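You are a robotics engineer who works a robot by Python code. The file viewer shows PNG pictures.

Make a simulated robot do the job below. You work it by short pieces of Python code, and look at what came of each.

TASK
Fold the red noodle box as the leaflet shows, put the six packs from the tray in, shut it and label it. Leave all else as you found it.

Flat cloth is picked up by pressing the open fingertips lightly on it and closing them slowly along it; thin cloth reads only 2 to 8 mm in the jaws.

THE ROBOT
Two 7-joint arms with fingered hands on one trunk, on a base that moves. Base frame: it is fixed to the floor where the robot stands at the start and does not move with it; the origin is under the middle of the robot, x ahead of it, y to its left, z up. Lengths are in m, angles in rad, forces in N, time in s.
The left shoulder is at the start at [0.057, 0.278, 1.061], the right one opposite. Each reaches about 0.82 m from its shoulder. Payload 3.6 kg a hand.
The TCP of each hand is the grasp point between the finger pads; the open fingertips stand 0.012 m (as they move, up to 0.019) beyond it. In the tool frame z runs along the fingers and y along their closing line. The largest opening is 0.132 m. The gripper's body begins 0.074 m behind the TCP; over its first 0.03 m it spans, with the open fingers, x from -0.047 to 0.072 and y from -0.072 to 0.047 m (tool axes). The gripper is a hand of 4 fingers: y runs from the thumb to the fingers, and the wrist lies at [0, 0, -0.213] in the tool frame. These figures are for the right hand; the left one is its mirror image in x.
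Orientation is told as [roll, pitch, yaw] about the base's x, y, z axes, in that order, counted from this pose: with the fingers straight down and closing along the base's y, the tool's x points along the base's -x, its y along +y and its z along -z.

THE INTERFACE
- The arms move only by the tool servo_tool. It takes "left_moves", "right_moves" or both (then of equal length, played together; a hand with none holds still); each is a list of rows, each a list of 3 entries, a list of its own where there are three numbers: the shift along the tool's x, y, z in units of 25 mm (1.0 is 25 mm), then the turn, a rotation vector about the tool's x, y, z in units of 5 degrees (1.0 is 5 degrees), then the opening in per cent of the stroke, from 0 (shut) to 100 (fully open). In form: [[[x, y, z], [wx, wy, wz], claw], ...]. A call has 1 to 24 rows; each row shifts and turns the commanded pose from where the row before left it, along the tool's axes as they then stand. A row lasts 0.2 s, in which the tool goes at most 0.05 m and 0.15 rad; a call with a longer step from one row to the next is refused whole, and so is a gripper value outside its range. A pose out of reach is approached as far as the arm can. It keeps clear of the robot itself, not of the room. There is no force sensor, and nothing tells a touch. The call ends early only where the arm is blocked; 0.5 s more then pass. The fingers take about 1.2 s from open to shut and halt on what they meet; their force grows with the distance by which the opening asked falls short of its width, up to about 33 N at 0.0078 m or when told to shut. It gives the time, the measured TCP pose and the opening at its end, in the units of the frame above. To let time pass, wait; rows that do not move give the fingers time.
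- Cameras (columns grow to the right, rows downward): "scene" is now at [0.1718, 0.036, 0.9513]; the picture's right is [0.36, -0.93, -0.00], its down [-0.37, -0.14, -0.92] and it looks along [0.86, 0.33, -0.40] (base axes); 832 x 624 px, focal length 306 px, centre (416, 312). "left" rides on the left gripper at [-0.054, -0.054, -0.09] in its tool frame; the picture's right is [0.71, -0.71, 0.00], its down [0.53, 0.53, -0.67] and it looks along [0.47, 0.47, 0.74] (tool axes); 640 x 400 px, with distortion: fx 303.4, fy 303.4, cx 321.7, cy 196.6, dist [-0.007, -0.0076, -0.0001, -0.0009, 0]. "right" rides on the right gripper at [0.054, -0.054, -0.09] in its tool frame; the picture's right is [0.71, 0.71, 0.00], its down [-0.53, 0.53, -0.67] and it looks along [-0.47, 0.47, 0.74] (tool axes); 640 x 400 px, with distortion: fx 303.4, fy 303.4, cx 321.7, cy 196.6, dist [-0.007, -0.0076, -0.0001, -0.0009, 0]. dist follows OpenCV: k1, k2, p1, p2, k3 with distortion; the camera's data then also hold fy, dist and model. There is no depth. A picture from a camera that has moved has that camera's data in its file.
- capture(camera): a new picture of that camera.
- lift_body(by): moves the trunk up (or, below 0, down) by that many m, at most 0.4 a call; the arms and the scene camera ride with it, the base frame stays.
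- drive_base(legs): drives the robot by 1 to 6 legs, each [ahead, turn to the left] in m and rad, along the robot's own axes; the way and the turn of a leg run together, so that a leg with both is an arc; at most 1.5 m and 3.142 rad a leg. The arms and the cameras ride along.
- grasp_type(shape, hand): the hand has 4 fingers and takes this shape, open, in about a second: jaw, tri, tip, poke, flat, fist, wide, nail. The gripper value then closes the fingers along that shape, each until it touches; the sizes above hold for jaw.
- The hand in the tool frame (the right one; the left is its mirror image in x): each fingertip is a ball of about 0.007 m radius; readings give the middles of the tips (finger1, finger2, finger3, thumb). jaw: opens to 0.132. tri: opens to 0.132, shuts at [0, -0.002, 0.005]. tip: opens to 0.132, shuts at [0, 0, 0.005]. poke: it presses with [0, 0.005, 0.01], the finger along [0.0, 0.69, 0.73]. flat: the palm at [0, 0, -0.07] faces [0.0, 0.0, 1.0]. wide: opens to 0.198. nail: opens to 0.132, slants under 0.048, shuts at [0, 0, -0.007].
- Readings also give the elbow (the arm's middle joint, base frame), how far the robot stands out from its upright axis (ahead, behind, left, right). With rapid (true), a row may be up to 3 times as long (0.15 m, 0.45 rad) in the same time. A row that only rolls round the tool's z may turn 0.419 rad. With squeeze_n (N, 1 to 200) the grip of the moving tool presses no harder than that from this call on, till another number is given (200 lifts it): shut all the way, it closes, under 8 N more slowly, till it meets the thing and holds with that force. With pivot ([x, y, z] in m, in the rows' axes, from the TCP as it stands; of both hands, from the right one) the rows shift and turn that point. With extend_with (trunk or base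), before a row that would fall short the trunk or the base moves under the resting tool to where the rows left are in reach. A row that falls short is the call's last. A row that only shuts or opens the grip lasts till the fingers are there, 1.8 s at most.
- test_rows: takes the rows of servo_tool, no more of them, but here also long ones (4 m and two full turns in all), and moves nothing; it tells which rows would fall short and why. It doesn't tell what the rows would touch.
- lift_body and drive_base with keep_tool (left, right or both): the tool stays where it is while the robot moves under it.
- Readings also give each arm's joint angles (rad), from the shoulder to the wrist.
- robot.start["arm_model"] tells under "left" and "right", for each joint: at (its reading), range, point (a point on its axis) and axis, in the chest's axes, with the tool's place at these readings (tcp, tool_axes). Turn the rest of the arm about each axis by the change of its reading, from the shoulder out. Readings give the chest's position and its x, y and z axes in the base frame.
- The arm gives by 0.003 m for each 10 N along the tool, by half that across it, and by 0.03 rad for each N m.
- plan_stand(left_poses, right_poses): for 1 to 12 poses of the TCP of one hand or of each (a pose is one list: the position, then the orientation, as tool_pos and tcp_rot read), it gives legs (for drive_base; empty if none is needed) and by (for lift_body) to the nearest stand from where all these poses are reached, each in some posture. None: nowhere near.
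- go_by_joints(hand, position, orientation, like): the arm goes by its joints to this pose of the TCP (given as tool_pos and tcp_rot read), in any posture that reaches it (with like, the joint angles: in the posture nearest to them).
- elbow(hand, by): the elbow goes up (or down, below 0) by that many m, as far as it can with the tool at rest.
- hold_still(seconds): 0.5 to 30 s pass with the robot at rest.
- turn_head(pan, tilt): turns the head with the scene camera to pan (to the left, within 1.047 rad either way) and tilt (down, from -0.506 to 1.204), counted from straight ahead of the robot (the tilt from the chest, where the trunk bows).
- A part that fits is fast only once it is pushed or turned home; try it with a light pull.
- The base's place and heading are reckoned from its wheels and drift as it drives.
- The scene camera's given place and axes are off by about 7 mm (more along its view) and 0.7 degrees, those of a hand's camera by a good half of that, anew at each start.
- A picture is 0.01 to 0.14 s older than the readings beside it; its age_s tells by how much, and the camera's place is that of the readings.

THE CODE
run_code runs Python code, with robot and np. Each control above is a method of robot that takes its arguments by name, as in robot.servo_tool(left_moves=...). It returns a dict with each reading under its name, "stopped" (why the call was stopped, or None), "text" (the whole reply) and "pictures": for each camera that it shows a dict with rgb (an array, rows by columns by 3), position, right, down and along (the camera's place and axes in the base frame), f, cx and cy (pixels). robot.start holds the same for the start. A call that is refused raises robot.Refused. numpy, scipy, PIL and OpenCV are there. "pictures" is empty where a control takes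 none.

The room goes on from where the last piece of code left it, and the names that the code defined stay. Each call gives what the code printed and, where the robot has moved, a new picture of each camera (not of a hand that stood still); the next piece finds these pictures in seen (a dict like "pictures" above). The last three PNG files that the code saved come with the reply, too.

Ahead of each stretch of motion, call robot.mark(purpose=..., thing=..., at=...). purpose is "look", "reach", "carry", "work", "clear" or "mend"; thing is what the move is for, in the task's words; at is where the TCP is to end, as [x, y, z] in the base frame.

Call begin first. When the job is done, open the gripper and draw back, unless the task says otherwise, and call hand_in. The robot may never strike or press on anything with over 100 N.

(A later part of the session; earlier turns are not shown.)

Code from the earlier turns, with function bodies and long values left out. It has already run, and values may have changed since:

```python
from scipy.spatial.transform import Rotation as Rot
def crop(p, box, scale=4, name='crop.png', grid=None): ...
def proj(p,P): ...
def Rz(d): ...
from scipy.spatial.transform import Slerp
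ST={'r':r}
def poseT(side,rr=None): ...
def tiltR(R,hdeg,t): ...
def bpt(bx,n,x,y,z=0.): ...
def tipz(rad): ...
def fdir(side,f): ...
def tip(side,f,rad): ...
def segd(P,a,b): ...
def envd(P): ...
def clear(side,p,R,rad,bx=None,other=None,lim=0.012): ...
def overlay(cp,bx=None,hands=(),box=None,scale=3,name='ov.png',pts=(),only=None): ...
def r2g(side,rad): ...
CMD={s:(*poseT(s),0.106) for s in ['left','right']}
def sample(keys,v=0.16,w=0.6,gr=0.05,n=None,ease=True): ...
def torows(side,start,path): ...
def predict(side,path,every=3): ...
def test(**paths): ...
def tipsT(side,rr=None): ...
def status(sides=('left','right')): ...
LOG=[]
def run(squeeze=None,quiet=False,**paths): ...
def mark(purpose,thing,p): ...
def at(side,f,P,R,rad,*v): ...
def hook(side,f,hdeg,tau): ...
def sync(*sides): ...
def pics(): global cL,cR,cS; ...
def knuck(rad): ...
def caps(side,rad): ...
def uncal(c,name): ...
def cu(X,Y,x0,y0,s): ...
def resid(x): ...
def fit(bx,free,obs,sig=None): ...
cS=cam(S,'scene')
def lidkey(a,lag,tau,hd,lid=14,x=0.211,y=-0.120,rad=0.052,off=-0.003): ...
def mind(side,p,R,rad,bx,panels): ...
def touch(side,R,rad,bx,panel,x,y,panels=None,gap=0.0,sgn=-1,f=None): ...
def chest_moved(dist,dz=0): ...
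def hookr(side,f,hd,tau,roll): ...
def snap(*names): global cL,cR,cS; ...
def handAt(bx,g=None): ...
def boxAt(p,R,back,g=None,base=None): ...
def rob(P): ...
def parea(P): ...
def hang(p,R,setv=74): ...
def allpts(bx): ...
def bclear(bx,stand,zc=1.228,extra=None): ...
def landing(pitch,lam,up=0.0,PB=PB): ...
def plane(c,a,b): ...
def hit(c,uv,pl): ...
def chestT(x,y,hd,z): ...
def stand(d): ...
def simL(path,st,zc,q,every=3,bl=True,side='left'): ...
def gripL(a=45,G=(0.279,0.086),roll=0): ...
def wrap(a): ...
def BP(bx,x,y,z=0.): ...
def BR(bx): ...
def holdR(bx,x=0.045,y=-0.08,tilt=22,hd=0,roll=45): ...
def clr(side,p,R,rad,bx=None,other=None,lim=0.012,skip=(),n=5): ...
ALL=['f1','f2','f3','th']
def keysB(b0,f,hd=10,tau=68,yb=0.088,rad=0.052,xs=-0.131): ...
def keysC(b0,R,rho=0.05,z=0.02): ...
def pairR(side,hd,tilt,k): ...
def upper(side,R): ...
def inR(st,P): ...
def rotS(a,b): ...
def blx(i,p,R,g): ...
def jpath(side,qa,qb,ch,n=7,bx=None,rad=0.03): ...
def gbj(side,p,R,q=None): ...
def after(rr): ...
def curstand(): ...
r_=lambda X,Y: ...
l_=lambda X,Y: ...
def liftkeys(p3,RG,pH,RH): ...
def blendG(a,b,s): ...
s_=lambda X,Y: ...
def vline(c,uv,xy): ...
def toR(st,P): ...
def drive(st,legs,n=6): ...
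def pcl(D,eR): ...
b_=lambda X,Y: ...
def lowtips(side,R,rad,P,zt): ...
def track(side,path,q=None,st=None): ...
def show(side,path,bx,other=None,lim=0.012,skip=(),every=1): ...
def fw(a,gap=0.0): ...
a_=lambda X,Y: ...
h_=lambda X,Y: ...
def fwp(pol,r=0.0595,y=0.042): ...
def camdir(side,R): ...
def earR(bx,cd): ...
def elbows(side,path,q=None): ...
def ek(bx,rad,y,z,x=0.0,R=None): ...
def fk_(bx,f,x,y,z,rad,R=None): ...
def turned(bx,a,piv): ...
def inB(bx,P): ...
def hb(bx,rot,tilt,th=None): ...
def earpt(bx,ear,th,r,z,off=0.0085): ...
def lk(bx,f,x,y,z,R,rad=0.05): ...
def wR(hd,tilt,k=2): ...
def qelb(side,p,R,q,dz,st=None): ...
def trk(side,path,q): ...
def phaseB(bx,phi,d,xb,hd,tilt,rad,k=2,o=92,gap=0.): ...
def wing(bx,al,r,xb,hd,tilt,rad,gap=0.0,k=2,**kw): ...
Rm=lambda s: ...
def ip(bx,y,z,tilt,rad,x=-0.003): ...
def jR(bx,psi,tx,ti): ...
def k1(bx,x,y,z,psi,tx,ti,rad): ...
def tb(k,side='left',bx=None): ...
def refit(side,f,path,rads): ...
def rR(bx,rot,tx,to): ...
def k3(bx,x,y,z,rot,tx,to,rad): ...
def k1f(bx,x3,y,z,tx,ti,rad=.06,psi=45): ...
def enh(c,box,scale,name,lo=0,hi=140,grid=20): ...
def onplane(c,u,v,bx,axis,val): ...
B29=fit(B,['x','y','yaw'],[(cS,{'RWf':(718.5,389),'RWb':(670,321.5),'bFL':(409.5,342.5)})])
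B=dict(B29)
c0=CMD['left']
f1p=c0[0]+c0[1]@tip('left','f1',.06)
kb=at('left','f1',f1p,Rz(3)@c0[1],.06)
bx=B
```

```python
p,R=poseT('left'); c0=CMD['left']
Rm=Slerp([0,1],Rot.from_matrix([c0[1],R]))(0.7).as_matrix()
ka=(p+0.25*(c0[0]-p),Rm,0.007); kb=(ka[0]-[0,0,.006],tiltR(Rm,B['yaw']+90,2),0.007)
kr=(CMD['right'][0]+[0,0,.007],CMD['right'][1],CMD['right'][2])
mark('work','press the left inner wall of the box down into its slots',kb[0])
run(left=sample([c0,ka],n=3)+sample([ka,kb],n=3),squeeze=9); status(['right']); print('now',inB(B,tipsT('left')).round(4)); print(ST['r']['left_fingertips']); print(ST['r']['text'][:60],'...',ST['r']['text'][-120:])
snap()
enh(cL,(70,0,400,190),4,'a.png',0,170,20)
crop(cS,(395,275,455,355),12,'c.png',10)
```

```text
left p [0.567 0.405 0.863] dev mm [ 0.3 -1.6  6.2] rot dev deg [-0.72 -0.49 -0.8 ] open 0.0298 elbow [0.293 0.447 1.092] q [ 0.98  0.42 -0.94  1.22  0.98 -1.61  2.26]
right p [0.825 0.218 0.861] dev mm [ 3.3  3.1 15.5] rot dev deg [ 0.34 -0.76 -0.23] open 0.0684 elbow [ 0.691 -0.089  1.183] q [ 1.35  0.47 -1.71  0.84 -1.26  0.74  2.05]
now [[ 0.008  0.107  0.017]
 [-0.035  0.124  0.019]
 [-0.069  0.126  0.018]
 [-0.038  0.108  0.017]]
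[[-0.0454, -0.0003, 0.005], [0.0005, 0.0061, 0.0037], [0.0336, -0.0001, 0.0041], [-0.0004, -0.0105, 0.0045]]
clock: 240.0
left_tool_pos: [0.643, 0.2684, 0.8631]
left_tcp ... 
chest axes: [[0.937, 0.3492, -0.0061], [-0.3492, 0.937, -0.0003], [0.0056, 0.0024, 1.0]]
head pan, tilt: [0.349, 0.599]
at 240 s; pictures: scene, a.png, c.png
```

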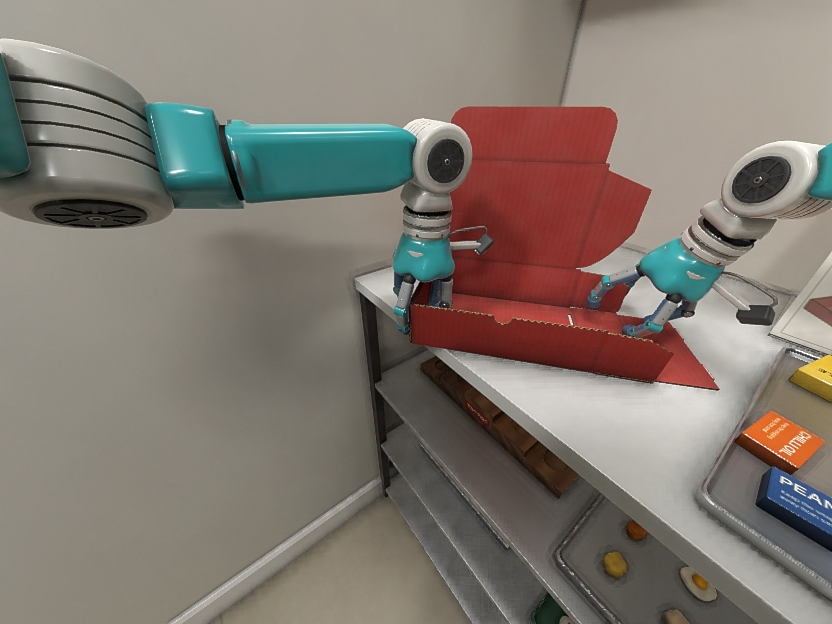

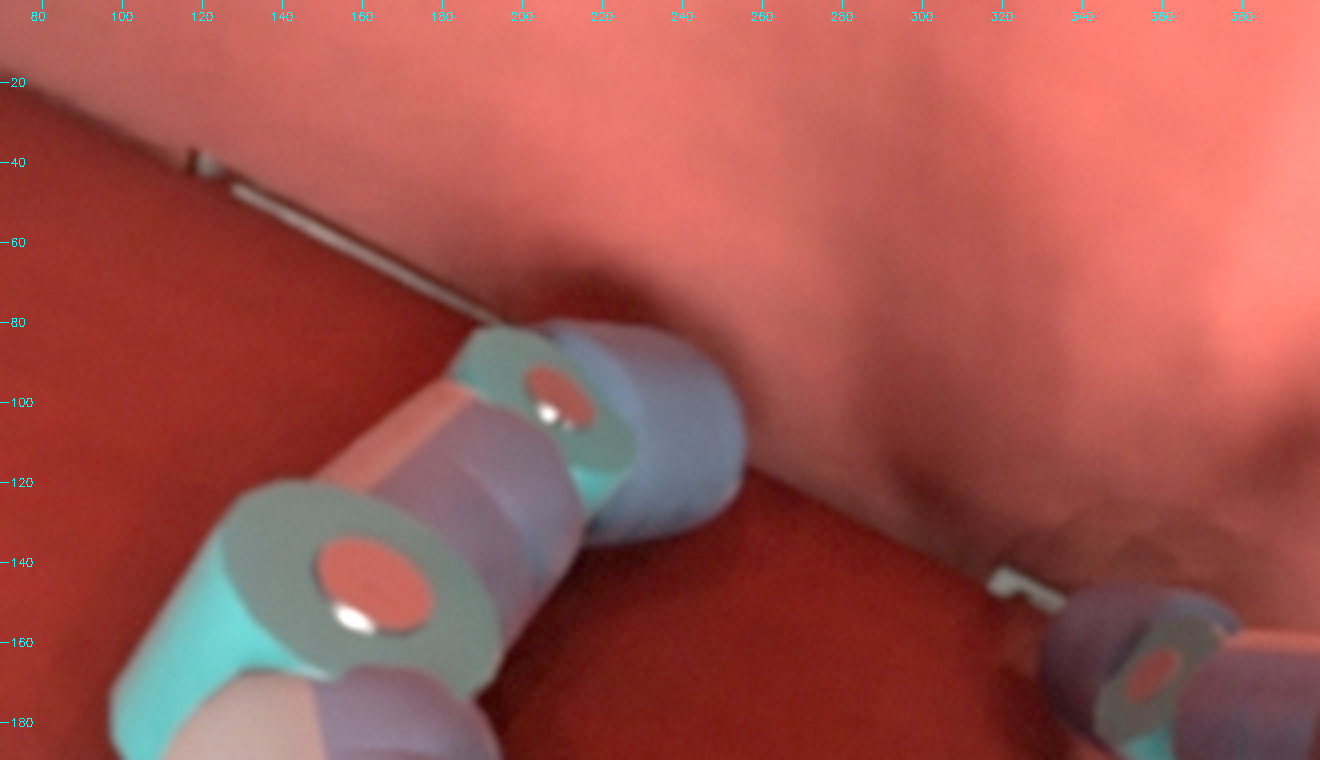

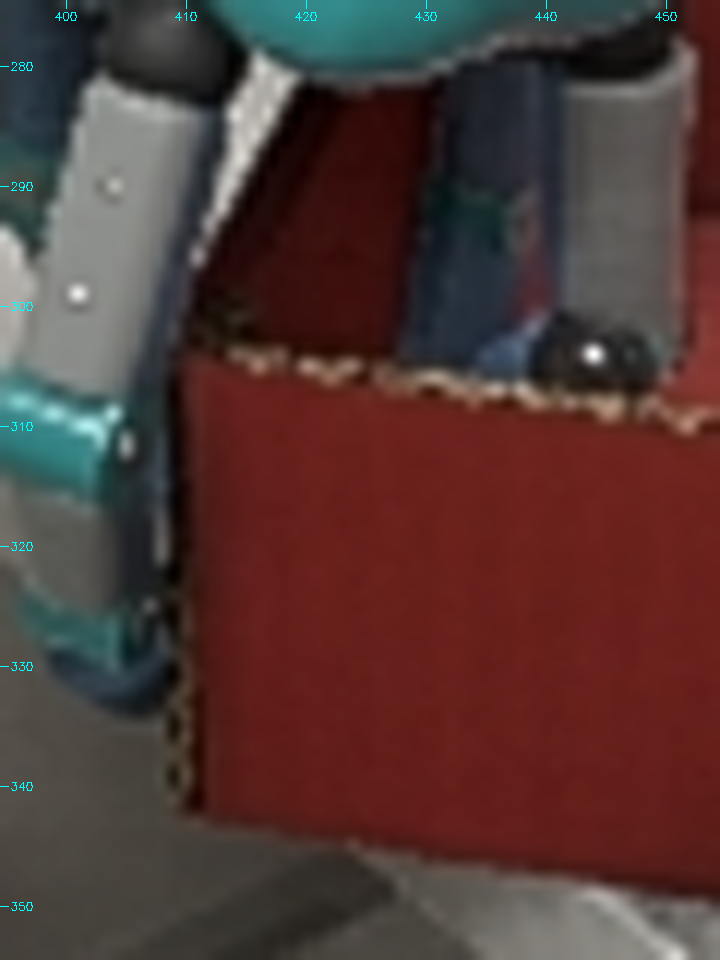

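```python
enh(cL,(0,170,120,260),9,'a.png',0,200,10)
enh(cL,(215,255,415,345),6,'b.png',0,130,10)
print('cam',inB(B,cL['position']).round(4))
g=cL['rgb'].astype(float)
for u in (10,50,90): print(u,[(v,int(g[v,u-1:u+2,0].mean()),int(g[v,u-1:u+2,1].mean())) for v in range(186+int(u*.32),212+int(u*.32))])
for u in (300,380): print(u,[(v,int(g[v,u-1:u+2,0].mean()),int(g[v,u-1:u+2,1].mean())) for v in range(285+int((u-300)*.3),303+int((u-300)*.3))])
print([list(r['pictures'].keys()) for r in LOG[-8:]])
```

```text
cam [[0.008 0.044 0.11 ]]
10 [(189, 91, 23), (190, 90, 22), (191, 89, 22), (192, 90, 23), (193, 93, 25), (194, 95, 25), (195, 97, 26), (196, 105, 30), (197, 113, 34), (198, 120, 36), (199, 128, 39), (200, 135, 43), (201, 140, 46), (202, 144, 50), (203, 145, 53), (204, 146, 53), (205, 147, 54), (206, 147, 57), (207, 142, 60), (208, 148, 79), (209, 175, 126), (210, 207, 177), (211, 221, 205), (212, 221, 211), (213, 219, 211), (214, 218, 210)]
50 [(202, 80, 19), (203, 80, 20), (204, 80, 19), (205, 81, 21), (206, 84, 22), (207, 89, 25), (208, 94, 26), (209, 101, 28), (210, 109, 32), (211, 117, 35), (212, 124, 38), (213, 130, 42), (214, 134, 45), (215, 138, 49), (216, 142, 51), (217, 145, 54), (218, 144, 54), (219, 142, 54), (220, 138, 58), (221, 146, 83), (222, 180, 138), (223, 216, 192), (224, 230, 216), (225, 231, 221), (226, 230, 222), (227, 232, 223)]
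90 [(214, 65, 18), (215, 64, 17), (216, 64, 18), (217, 62, 16), (218, 64, 17), (219, 67, 18), (220, 71, 20), (221, 76, 21), (222, 84, 24), (223, 95, 28), (224, 104, 31), (225, 112, 35), (226, 119, 37), (227, 125, 41), (228, 128, 44), (229, 132, 47), (230, 133, 48), (231, 133, 48), (232, 130, 48), (233, 126, 53), (234, 132, 74), (235, 148, 110), (236, 163, 140), (237, 166, 153), (238, 164, 154), (239, 163, 153)]
300 [(285, 55, 8), (286, 54, 7), (287, 53, 8), (288, 51, 8), (289, 49, 7), (290, 46, 6), (291, 43, 5), (292, 39, 5), (293, 35, 5), (294, 33, 6), (295, 33, 7), (296, 34, 10), (297, 32, 11), (298, 40, 22), (299, 72, 59), (300, 119, 109), (301, 158, 148), (302, 176, 166)]
380 [(309, 49, 8), (310, 49, 8), (311, 48, 8), (312, 48, 9), (313, 49, 9), (314, 49, 9), (315, 49, 10), (316, 48, 11), (317, 46, 12), (318, 45, 13), (319, 45, 15), (320, 46, 18), (321, 45, 19), (322, 46, 24), (323, 68, 50), (324, 118, 103), (325, 168, 155), (326, 193, 182)]
[[], [], [], [], [], [], [], []]
at 240 s; pictures: a.png, b.png
```

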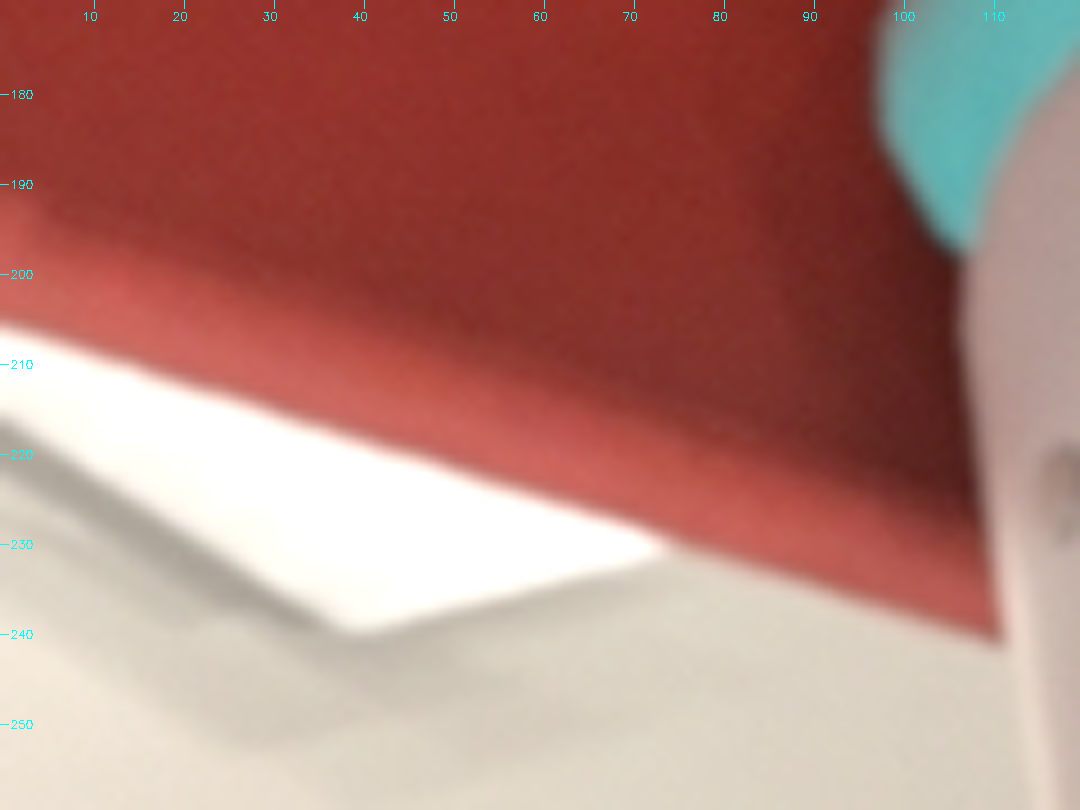

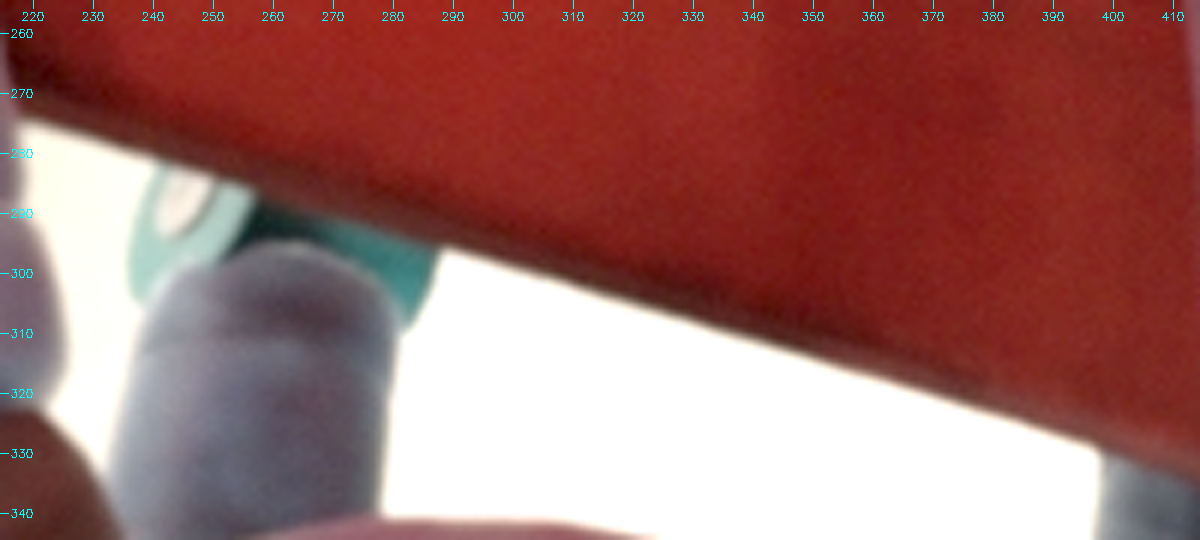

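```python
c0=CMD['left']; print(tb((c0[0],c0[1],.008)))
kb=at('left',ALL,BP(B,-.038,.116,.019),jR(B,0,-6,0),0.007)
pl=sample([c0,(poseT('left')[0]+[0,0,-.001],Slerp([0,1],Rot.from_matrix([c0[1],kb[1]]))(0.2).as_matrix(),0.007),kb],w=0.35,v=0.03)
track('left',pl); print(clr('left',kb[0],kb[1],.013,dict(B,sL=62,iL=118),None,lim=0.02))
for th_ in (18,22,26):
    for z in (.012,.018): k=at('left',ALL,BP(B,-.038,.116,z),jR(B,0,-th_,0),0.013); print(th_,z,clr('left',*k,dict(B,sL=62,iL=118,front=86),None,lim=0.012,skip=('table','ebL','efL'),n=8))
mark('work','press the left inner wall of the box down into its slots',kb[0])
run(left=pl,squeeze=8); status(['right']); print('now',inB(B,tipsT('left')).round(4)); print(ST['r']['left_fingertips'])
snap()
enh(cL,(0,0,640,400),1.8,'b.png',0,170)
crop(cS,(380,200,500,360),7,'c.png',10)
```

```text
[[-0.027, 0.118, 0.011], [-0.033, 0.127, 0.012], [-0.043, 0.121, 0.011], [-0.037, 0.112, 0.01]]
left rows 10 elbow y 0.442..0.445 z min 1.09 margin 0.40 (joint 6 row 0) err 0.0002 q end [ 1.02  0.43 -0.97  1.11  1.14 -1.59  1.64] max dq 0.07
f3t/oL:-4 f1t/iL:-3 f1t/efL:-1 thp/front:5 f1t/base:8
18 0.012 f3t/oL:-4 f1t/iL:-3 wristb/lid:-1 f1t/base:-1 wristb/tuck:-1 wristb/dL:1 palm/sL:10
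18 0.018 f3t/oL:-4 f1t/iL:-3 wristb/tuck:-1 wristb/lid:0 wristb/dL:2 f1t/base:5 f2p/sL:11
22 0.012 wristb/lid:-16 wristb/dL:-15 wristb/tuck:-14 f3t/oL:-4 f1t/iL:-3 f1t/base:-1 palm/sL:7
22 0.018 wristb/lid:-15 wristb/tuck:-14 wristb/dL:-13 f3t/oL:-4 f1t/iL:-3 f1t/base:5 f2p/sL:10
26 0.012 wristb/dL:-30 wristb/lid:-30 wristb/tuck:-27 f3t/oL:-4 f1t/iL:-3 f1t/base:-2 palm/sL:4
26 0.018 wristb/lid:-30 wristb/dL:-28 wristb/tuck:-27 f3t/oL:-4 f1t/iL:-3 f1t/base:4 f2p/sL:10
left p [0.567 0.406 0.865] dev mm [ 0.1  3.2 -0.3] rot dev deg [ 0.23 -0.08  1.44] open 0.0261 elbow [0.299 0.447 1.104] q [ 1.02  0.43 -0.95  1.13  1.12 -1.6   1.67]
right p [0.826 0.218 0.861] dev mm [ 3.5  3.1 15.4] rot dev deg [ 0.02 -0.5  -0.37] open 0.0685 elbow [ 0.691 -0.089  1.183] q [ 1.35  0.47 -1.71  0.85 -1.26  0.74  2.05]
now [[-0.009  0.091  0.016]
 [-0.031  0.123  0.018]
 [-0.056  0.139  0.023]
 [-0.046  0.108  0.018]]
[[-0.0386, -0.0008, 0.0051], [0.0, 0.0071, 0.0053], [0.0287, 0.0007, 0.0025], [0.0006, -0.0143, 0.0063]]
at 242 s; pictures: scene, left, b.png, c.png
```

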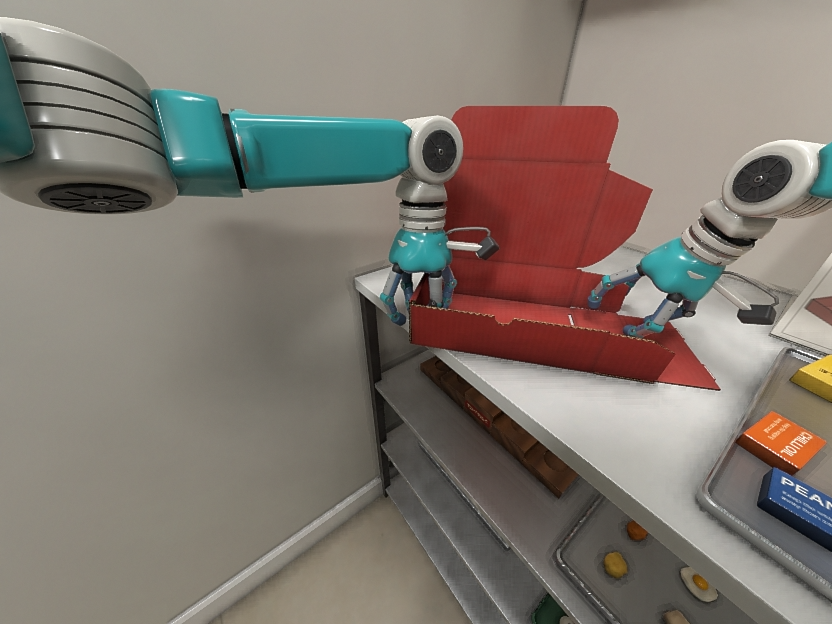

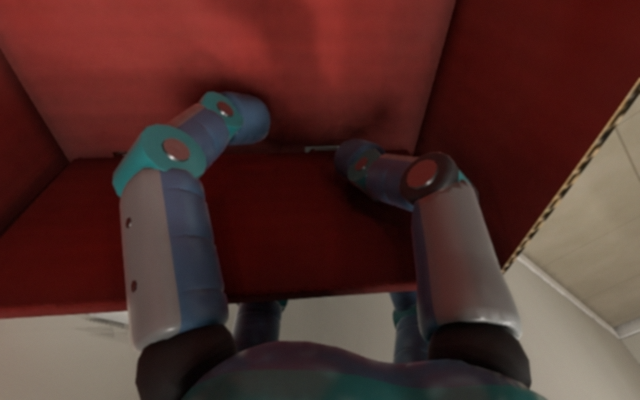

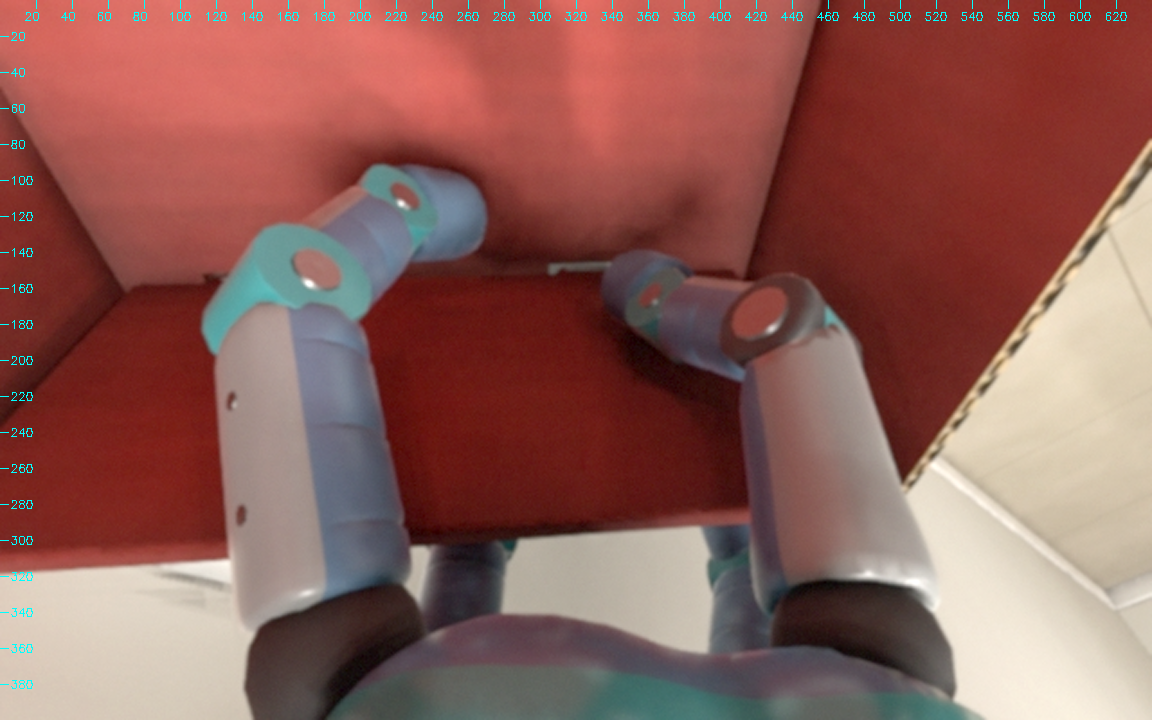

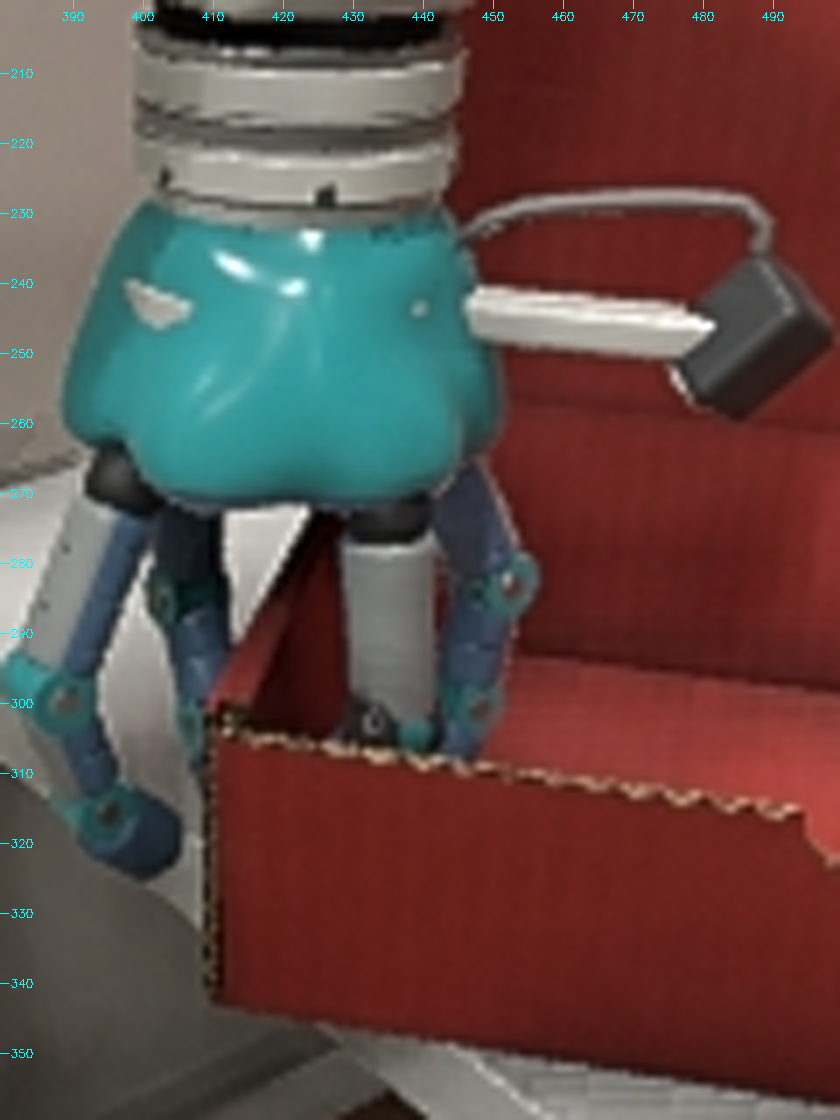

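```python
enh(cL,(270,125,360,175),12,'a.png',0,150,10)
enh(cL,(0,270,130,340),9,'b.png',0,200,10)
enh(cL,(50,130,150,180),10,'c.png',0,170,10)
print('cam',inB(B,cL['position']).round(4))
for nm,uv,z in [('foot corner b',(72,159),.003),('foot',(280,153),.003),('slot f end',(305,147),0.0015),('outer top',(0,318),.0695),('outer top',(120,311),.0695),('outer top',(380,293),.0695),('inner top',(0,306),.069),('inner top',(120,301),.069),('inner top',(400,284),.069),('front top',(640,78),.068)]:
    print(nm,onplane(cL,*uv,B,2,z).round(4))
print(ST['r']['text'][:50],ST['r']['text'][-100:])
```

```text
cam [[-0.022  0.037  0.117]]
foot corner b [0.071 0.112 0.003]
foot [-0.016  0.113  0.003]
slot f end [-0.027  0.111  0.002]
outer top [0.062 0.12  0.07 ]
outer top [0.029 0.12  0.07 ]
outer top [-0.046  0.121  0.07 ]
inner top [0.059 0.115 0.069]
inner top [0.028 0.116 0.069]
inner top [-0.052  0.117  0.069]
front top [-0.085  0.056  0.068]
clock: 242.3
left_tool_pos: [0.6431, 0.2694, 0.864 , 0.3493, -0.0071], [-0.3493, 0.937, -0.0007], [0.0064, 0.0031, 1.0]]
head pan, tilt: [0.349, 0.599]
at 242 s; pictures: a.png, b.png, c.png
```

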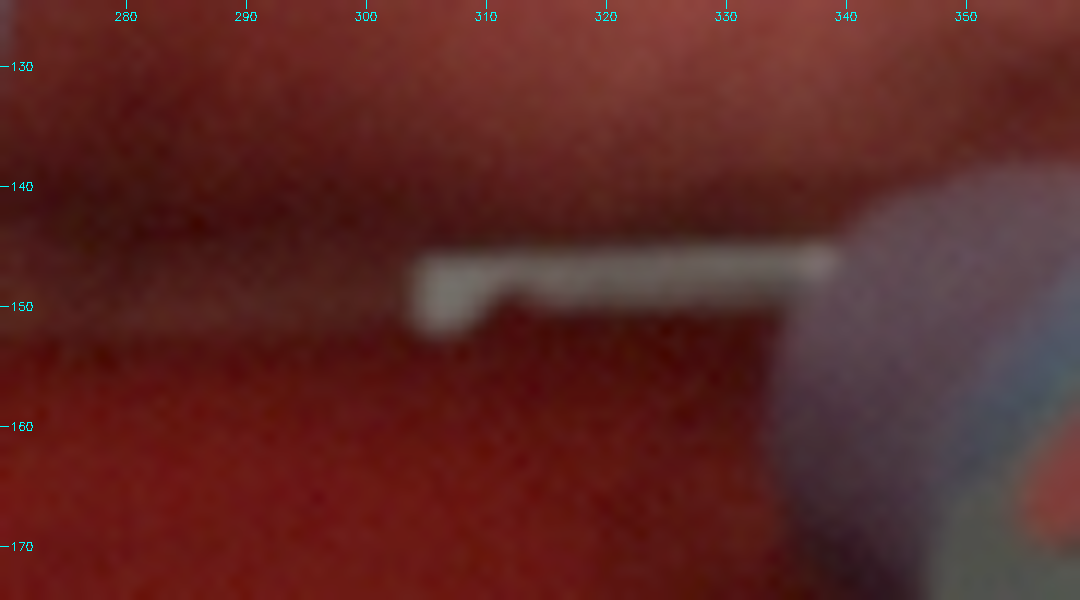

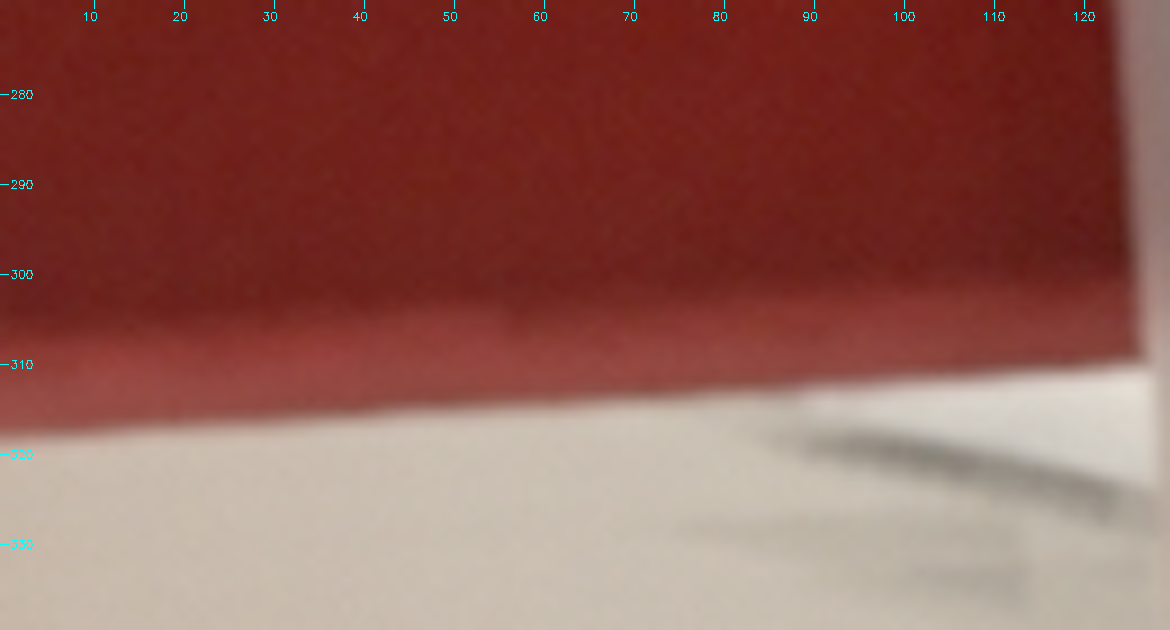

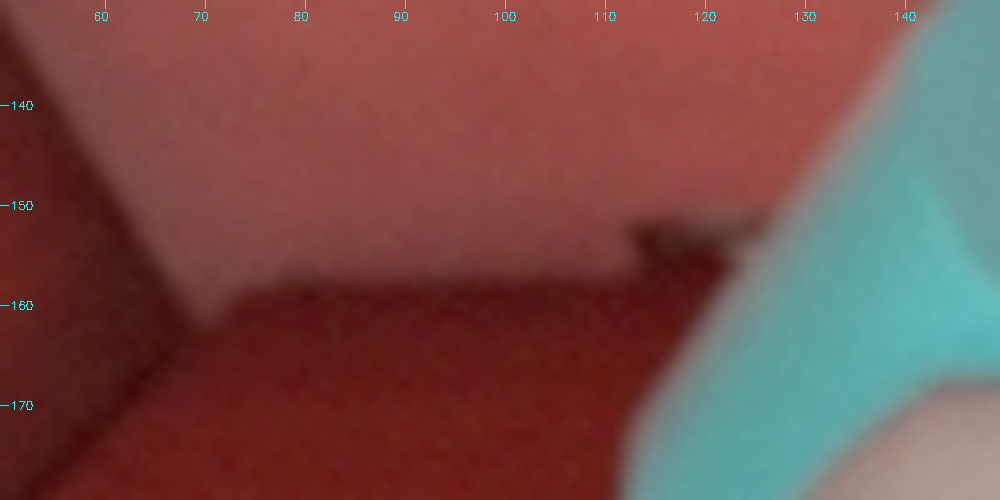

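```python
crop(cS,(400,288,430,348),20,'a.png',5)
print('scene cam',inB(B,cS['position']).round(3))
for nm,uv,x in [('bottom',(410,343),-.0765),('top',(412,300.5),-.074),('front top',(416,305),-.082)]: print(nm,onplane(cS,*uv,B,0,x).round(4))
for s in (90,75,60):
    b=dict(B,oL=90,sL=s,iL=180-s); print(s,proj(cS,bpt(b,'iL',-.074,.193)).round(1),proj(cS,bpt(b,'oL',-.077,.1868)).round(1),proj(cS,bpt(b,'oL',-.077,.1187)).round(1))
print(proj(cS,bpt(dict(B,front=86),'front',-.1445,.1158)).round(1))
enh(cR,(400,170,480,215),12,'b.png',0,255,10)
```

```text
scene cam [[-0.401  0.026  0.277]]
bottom [-0.076  0.118 -0.003]
top [-0.074  0.116  0.068]
front top [-0.082  0.108  0.067]
90 [[414.4 300.4]] [[409.2 301. ]] [[409.7 341.7]]
75 [[414.3 299.4]] [[409.2 301. ]] [[409.7 341.7]]
60 [[413.8 298.3]] [[409.2 301. ]] [[409.7 341.7]]
[[410.5 303.1]]
at 242 s; pictures: a.png, b.png
```

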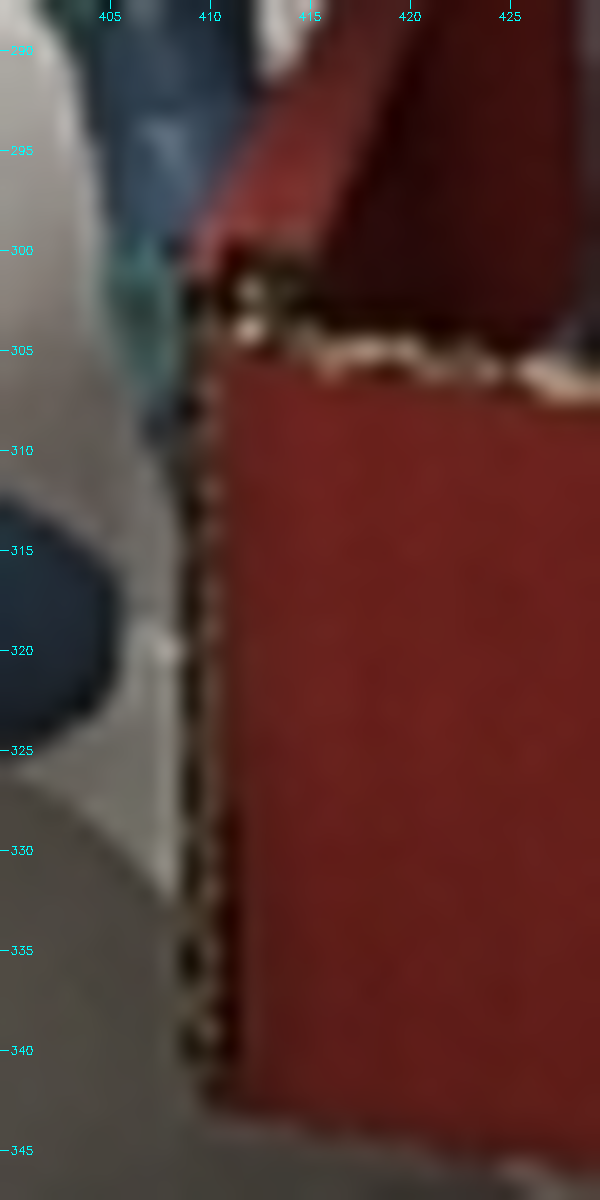

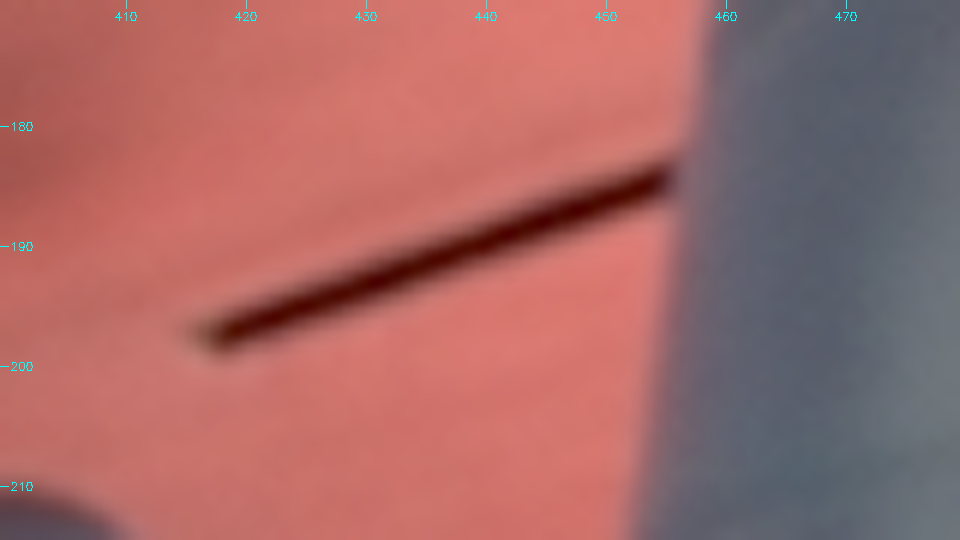

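```python
c0=CMD['left']; kb=(c0[0],c0[1],0.019)
mark('work','check that the left inner wall of the box holds in its slots',kb[0])
run(left=[(c0[0],c0[1],0.013),(c0[0],c0[1],0.016),kb,kb]); print('now',inB(B,tipsT('left')).round(4)); print(ST['r']['left_fingertips'])
snap()
enh(cL,(0,0,640,400),1.8,'b.png',0,170)
enh(cL,(270,120,390,180),9,'a.png',0,150,10)
crop(cS,(400,288,430,348),16,'c.png',5)
```

```text
left p [0.567 0.406 0.865] dev mm [ 0.1  3.2 -0.3] rot dev deg [ 0.24 -0.02  1.38] open 0.0261 elbow [0.299 0.447 1.104] q [ 1.02  0.43 -0.95  1.13  1.12 -1.6   1.67]
now [[-0.009  0.091  0.016]
 [-0.031  0.123  0.018]
 [-0.056  0.139  0.023]
 [-0.046  0.108  0.018]]
[[-0.0386, -0.0008, 0.0051], [0.0, 0.0071, 0.0053], [0.0287, 0.0007, 0.0025], [0.0006, -0.0143, 0.0063]]
at 243 s; pictures: scene, b.png, a.png, c.png
```

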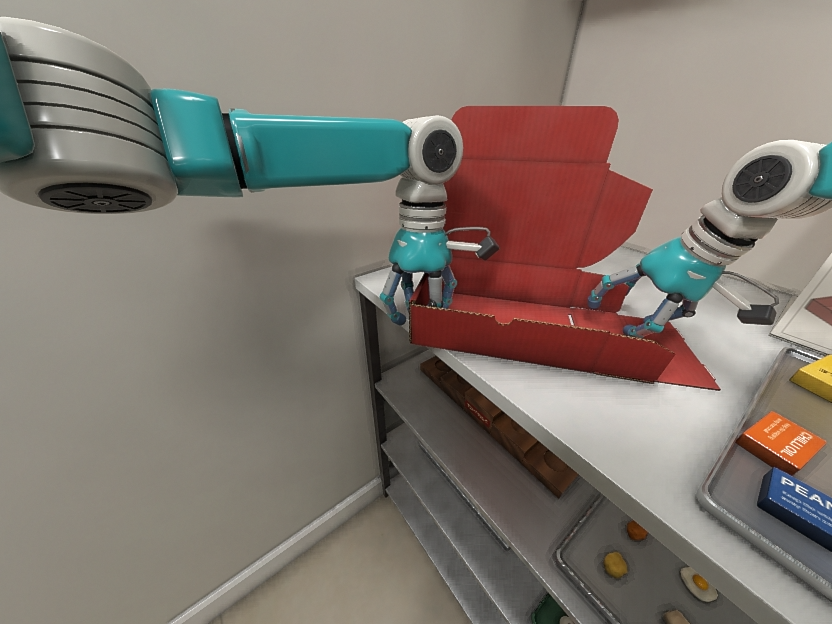

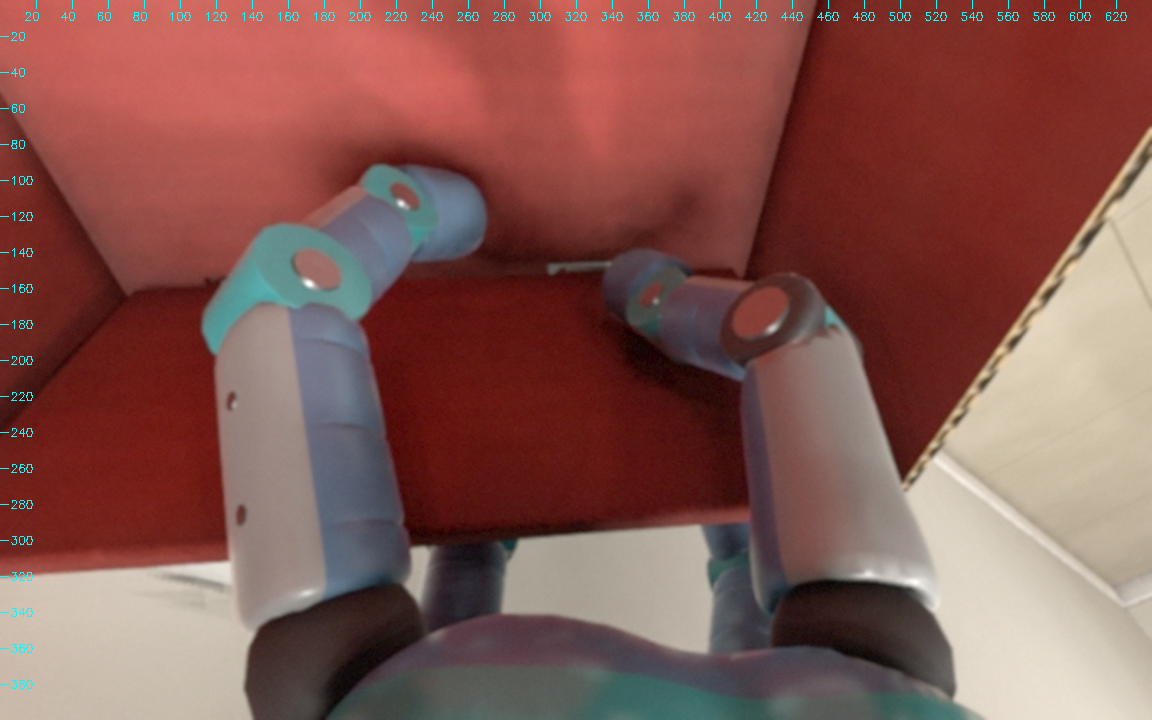

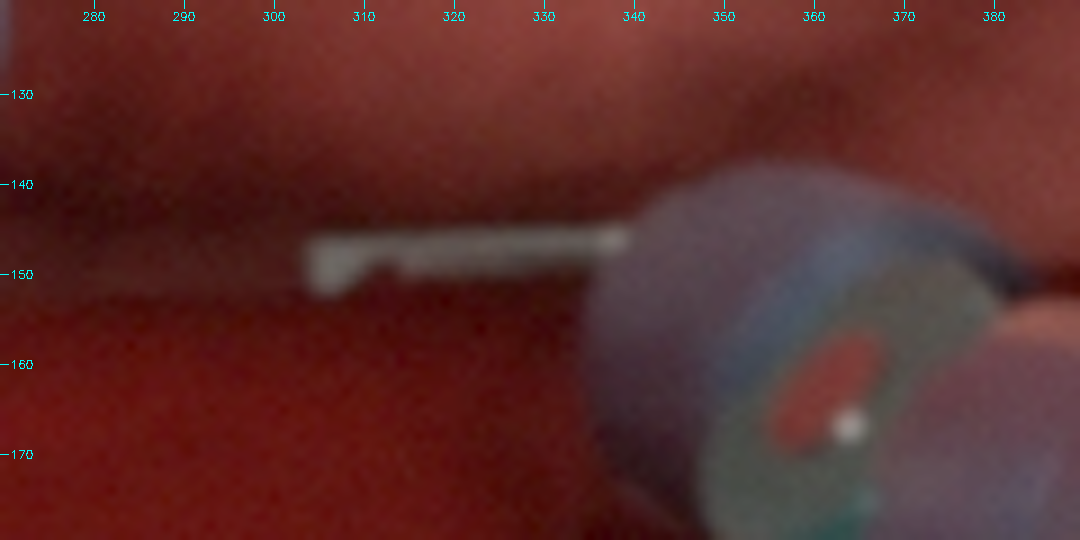

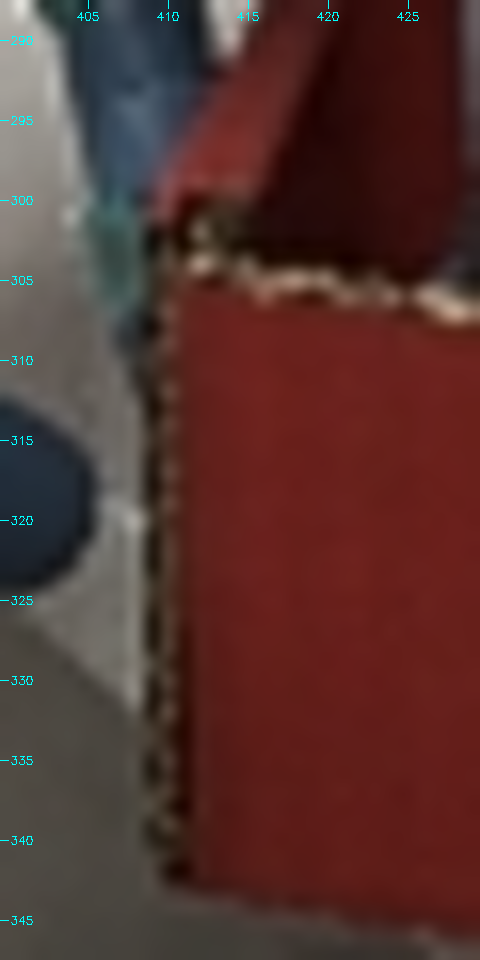

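```python
c0=CMD['left']; kb=(c0[0]+BR(B)@[0,.002,0],c0[1],0.0228)
run(left=[kb,kb,kb]); print('now',inB(B,tipsT('left')).round(4)); print(ST['r']['left_fingertips'])
snap()
enh(cL,(0,0,640,400),1.8,'b.png',0,170)
enh(cL,(270,120,390,180),9,'a.png',0,150,10)
crop(cS,(400,288,430,348),16,'c.png',5)
```

```text
left p [0.566 0.405 0.865] dev mm [ 0.8  0.5 -0.5] rot dev deg [-0.06 -0.11  0.31] open 0.0273 elbow [0.296 0.447 1.101] q [ 1.01  0.43 -0.95  1.13  1.13 -1.6   1.65]
now [[-0.012  0.094  0.016]
 [-0.03   0.125  0.017]
 [-0.055  0.135  0.022]
 [-0.05   0.105  0.019]]
[[-0.035, 0.0005, 0.0051], [-0.0002, 0.0107, 0.0062], [0.0253, -0.0007, 0.0035], [0.0002, -0.0179, 0.0062]]
at 244 s; pictures: scene, b.png, a.png, c.png
```

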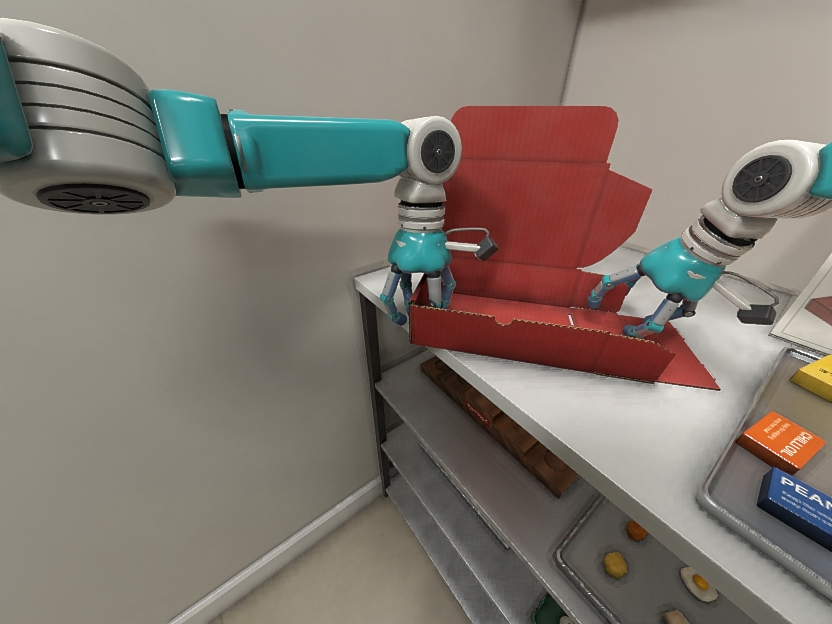

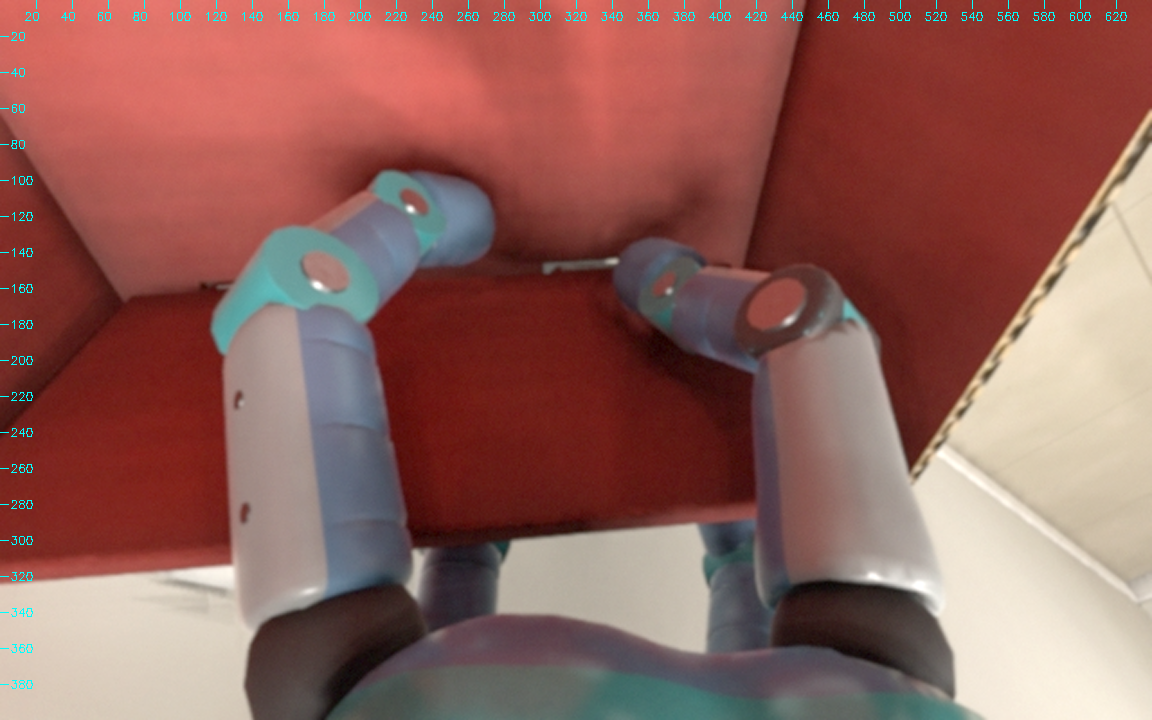

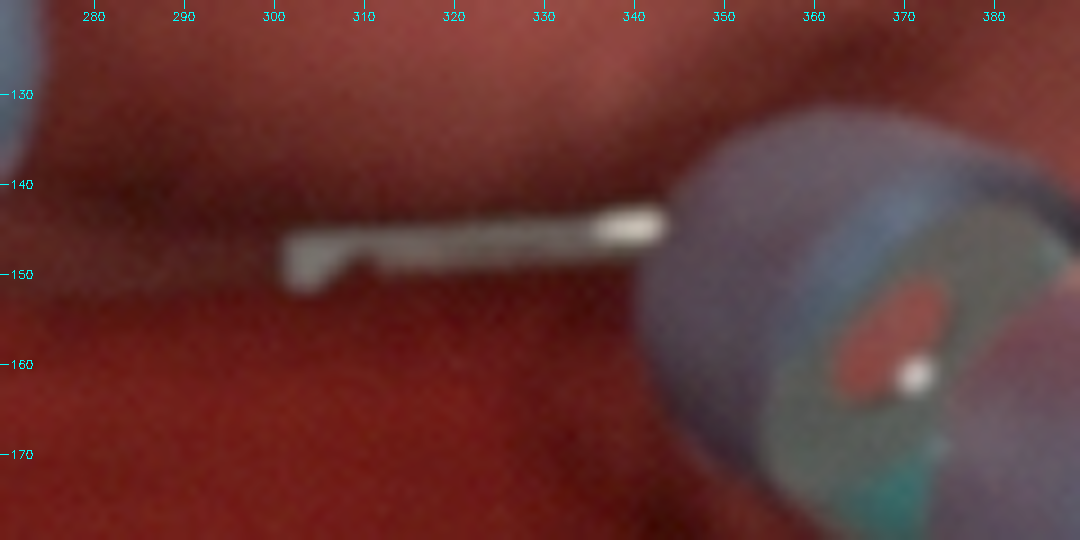

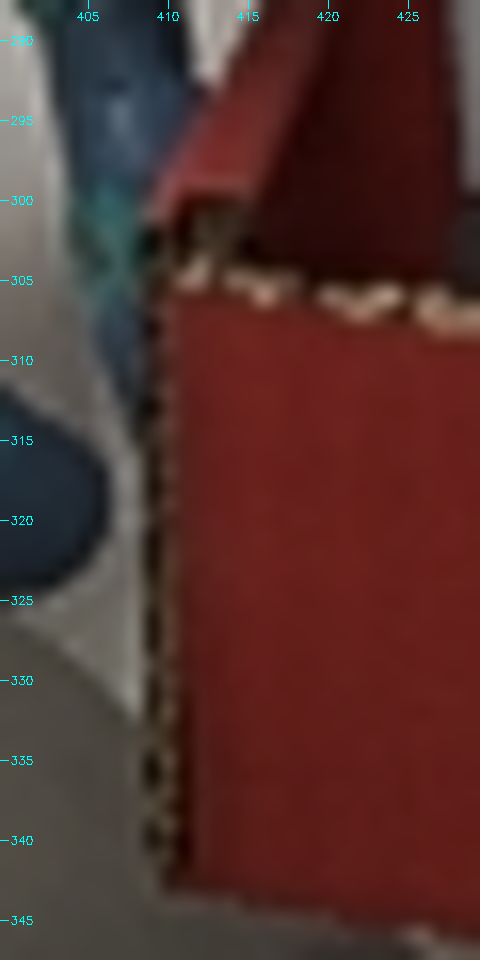

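```python
c0=CMD['left']; kb=(c0[0],c0[1],0.03)
run(left=[(c0[0],c0[1],.0265),kb,kb]); print('now',inB(B,tipsT('left')).round(4)); print(ST['r']['left_fingertips'])
snap()
enh(cL,(0,0,640,400),1.8,'b.png',0,170)
enh(cL,(280,120,400,180),9,'a.png',0,150,10)
crop(cS,(400,288,430,348),16,'c.png',5)
```

```text
left p [0.565 0.405 0.864] dev mm [-0.3  0.6 -0.7] rot dev deg [-0.12 -0.1   0.2 ] open 0.0465 elbow [0.296 0.447 1.099] q [ 1.01  0.44 -0.95  1.13  1.13 -1.6   1.65]
now [[-0.018  0.098  0.015]
 [-0.018  0.14   0.016]
 [-0.058  0.14   0.02 ]
 [-0.058  0.098  0.021]]
[[-0.0284, -0.0004, 0.0059], [0.0003, 0.0292, 0.0052], [0.0293, 0.0002, 0.0052], [0.0002, -0.029, 0.005]]
at 246 s; pictures: scene, left, b.png, a.png, c.png
```

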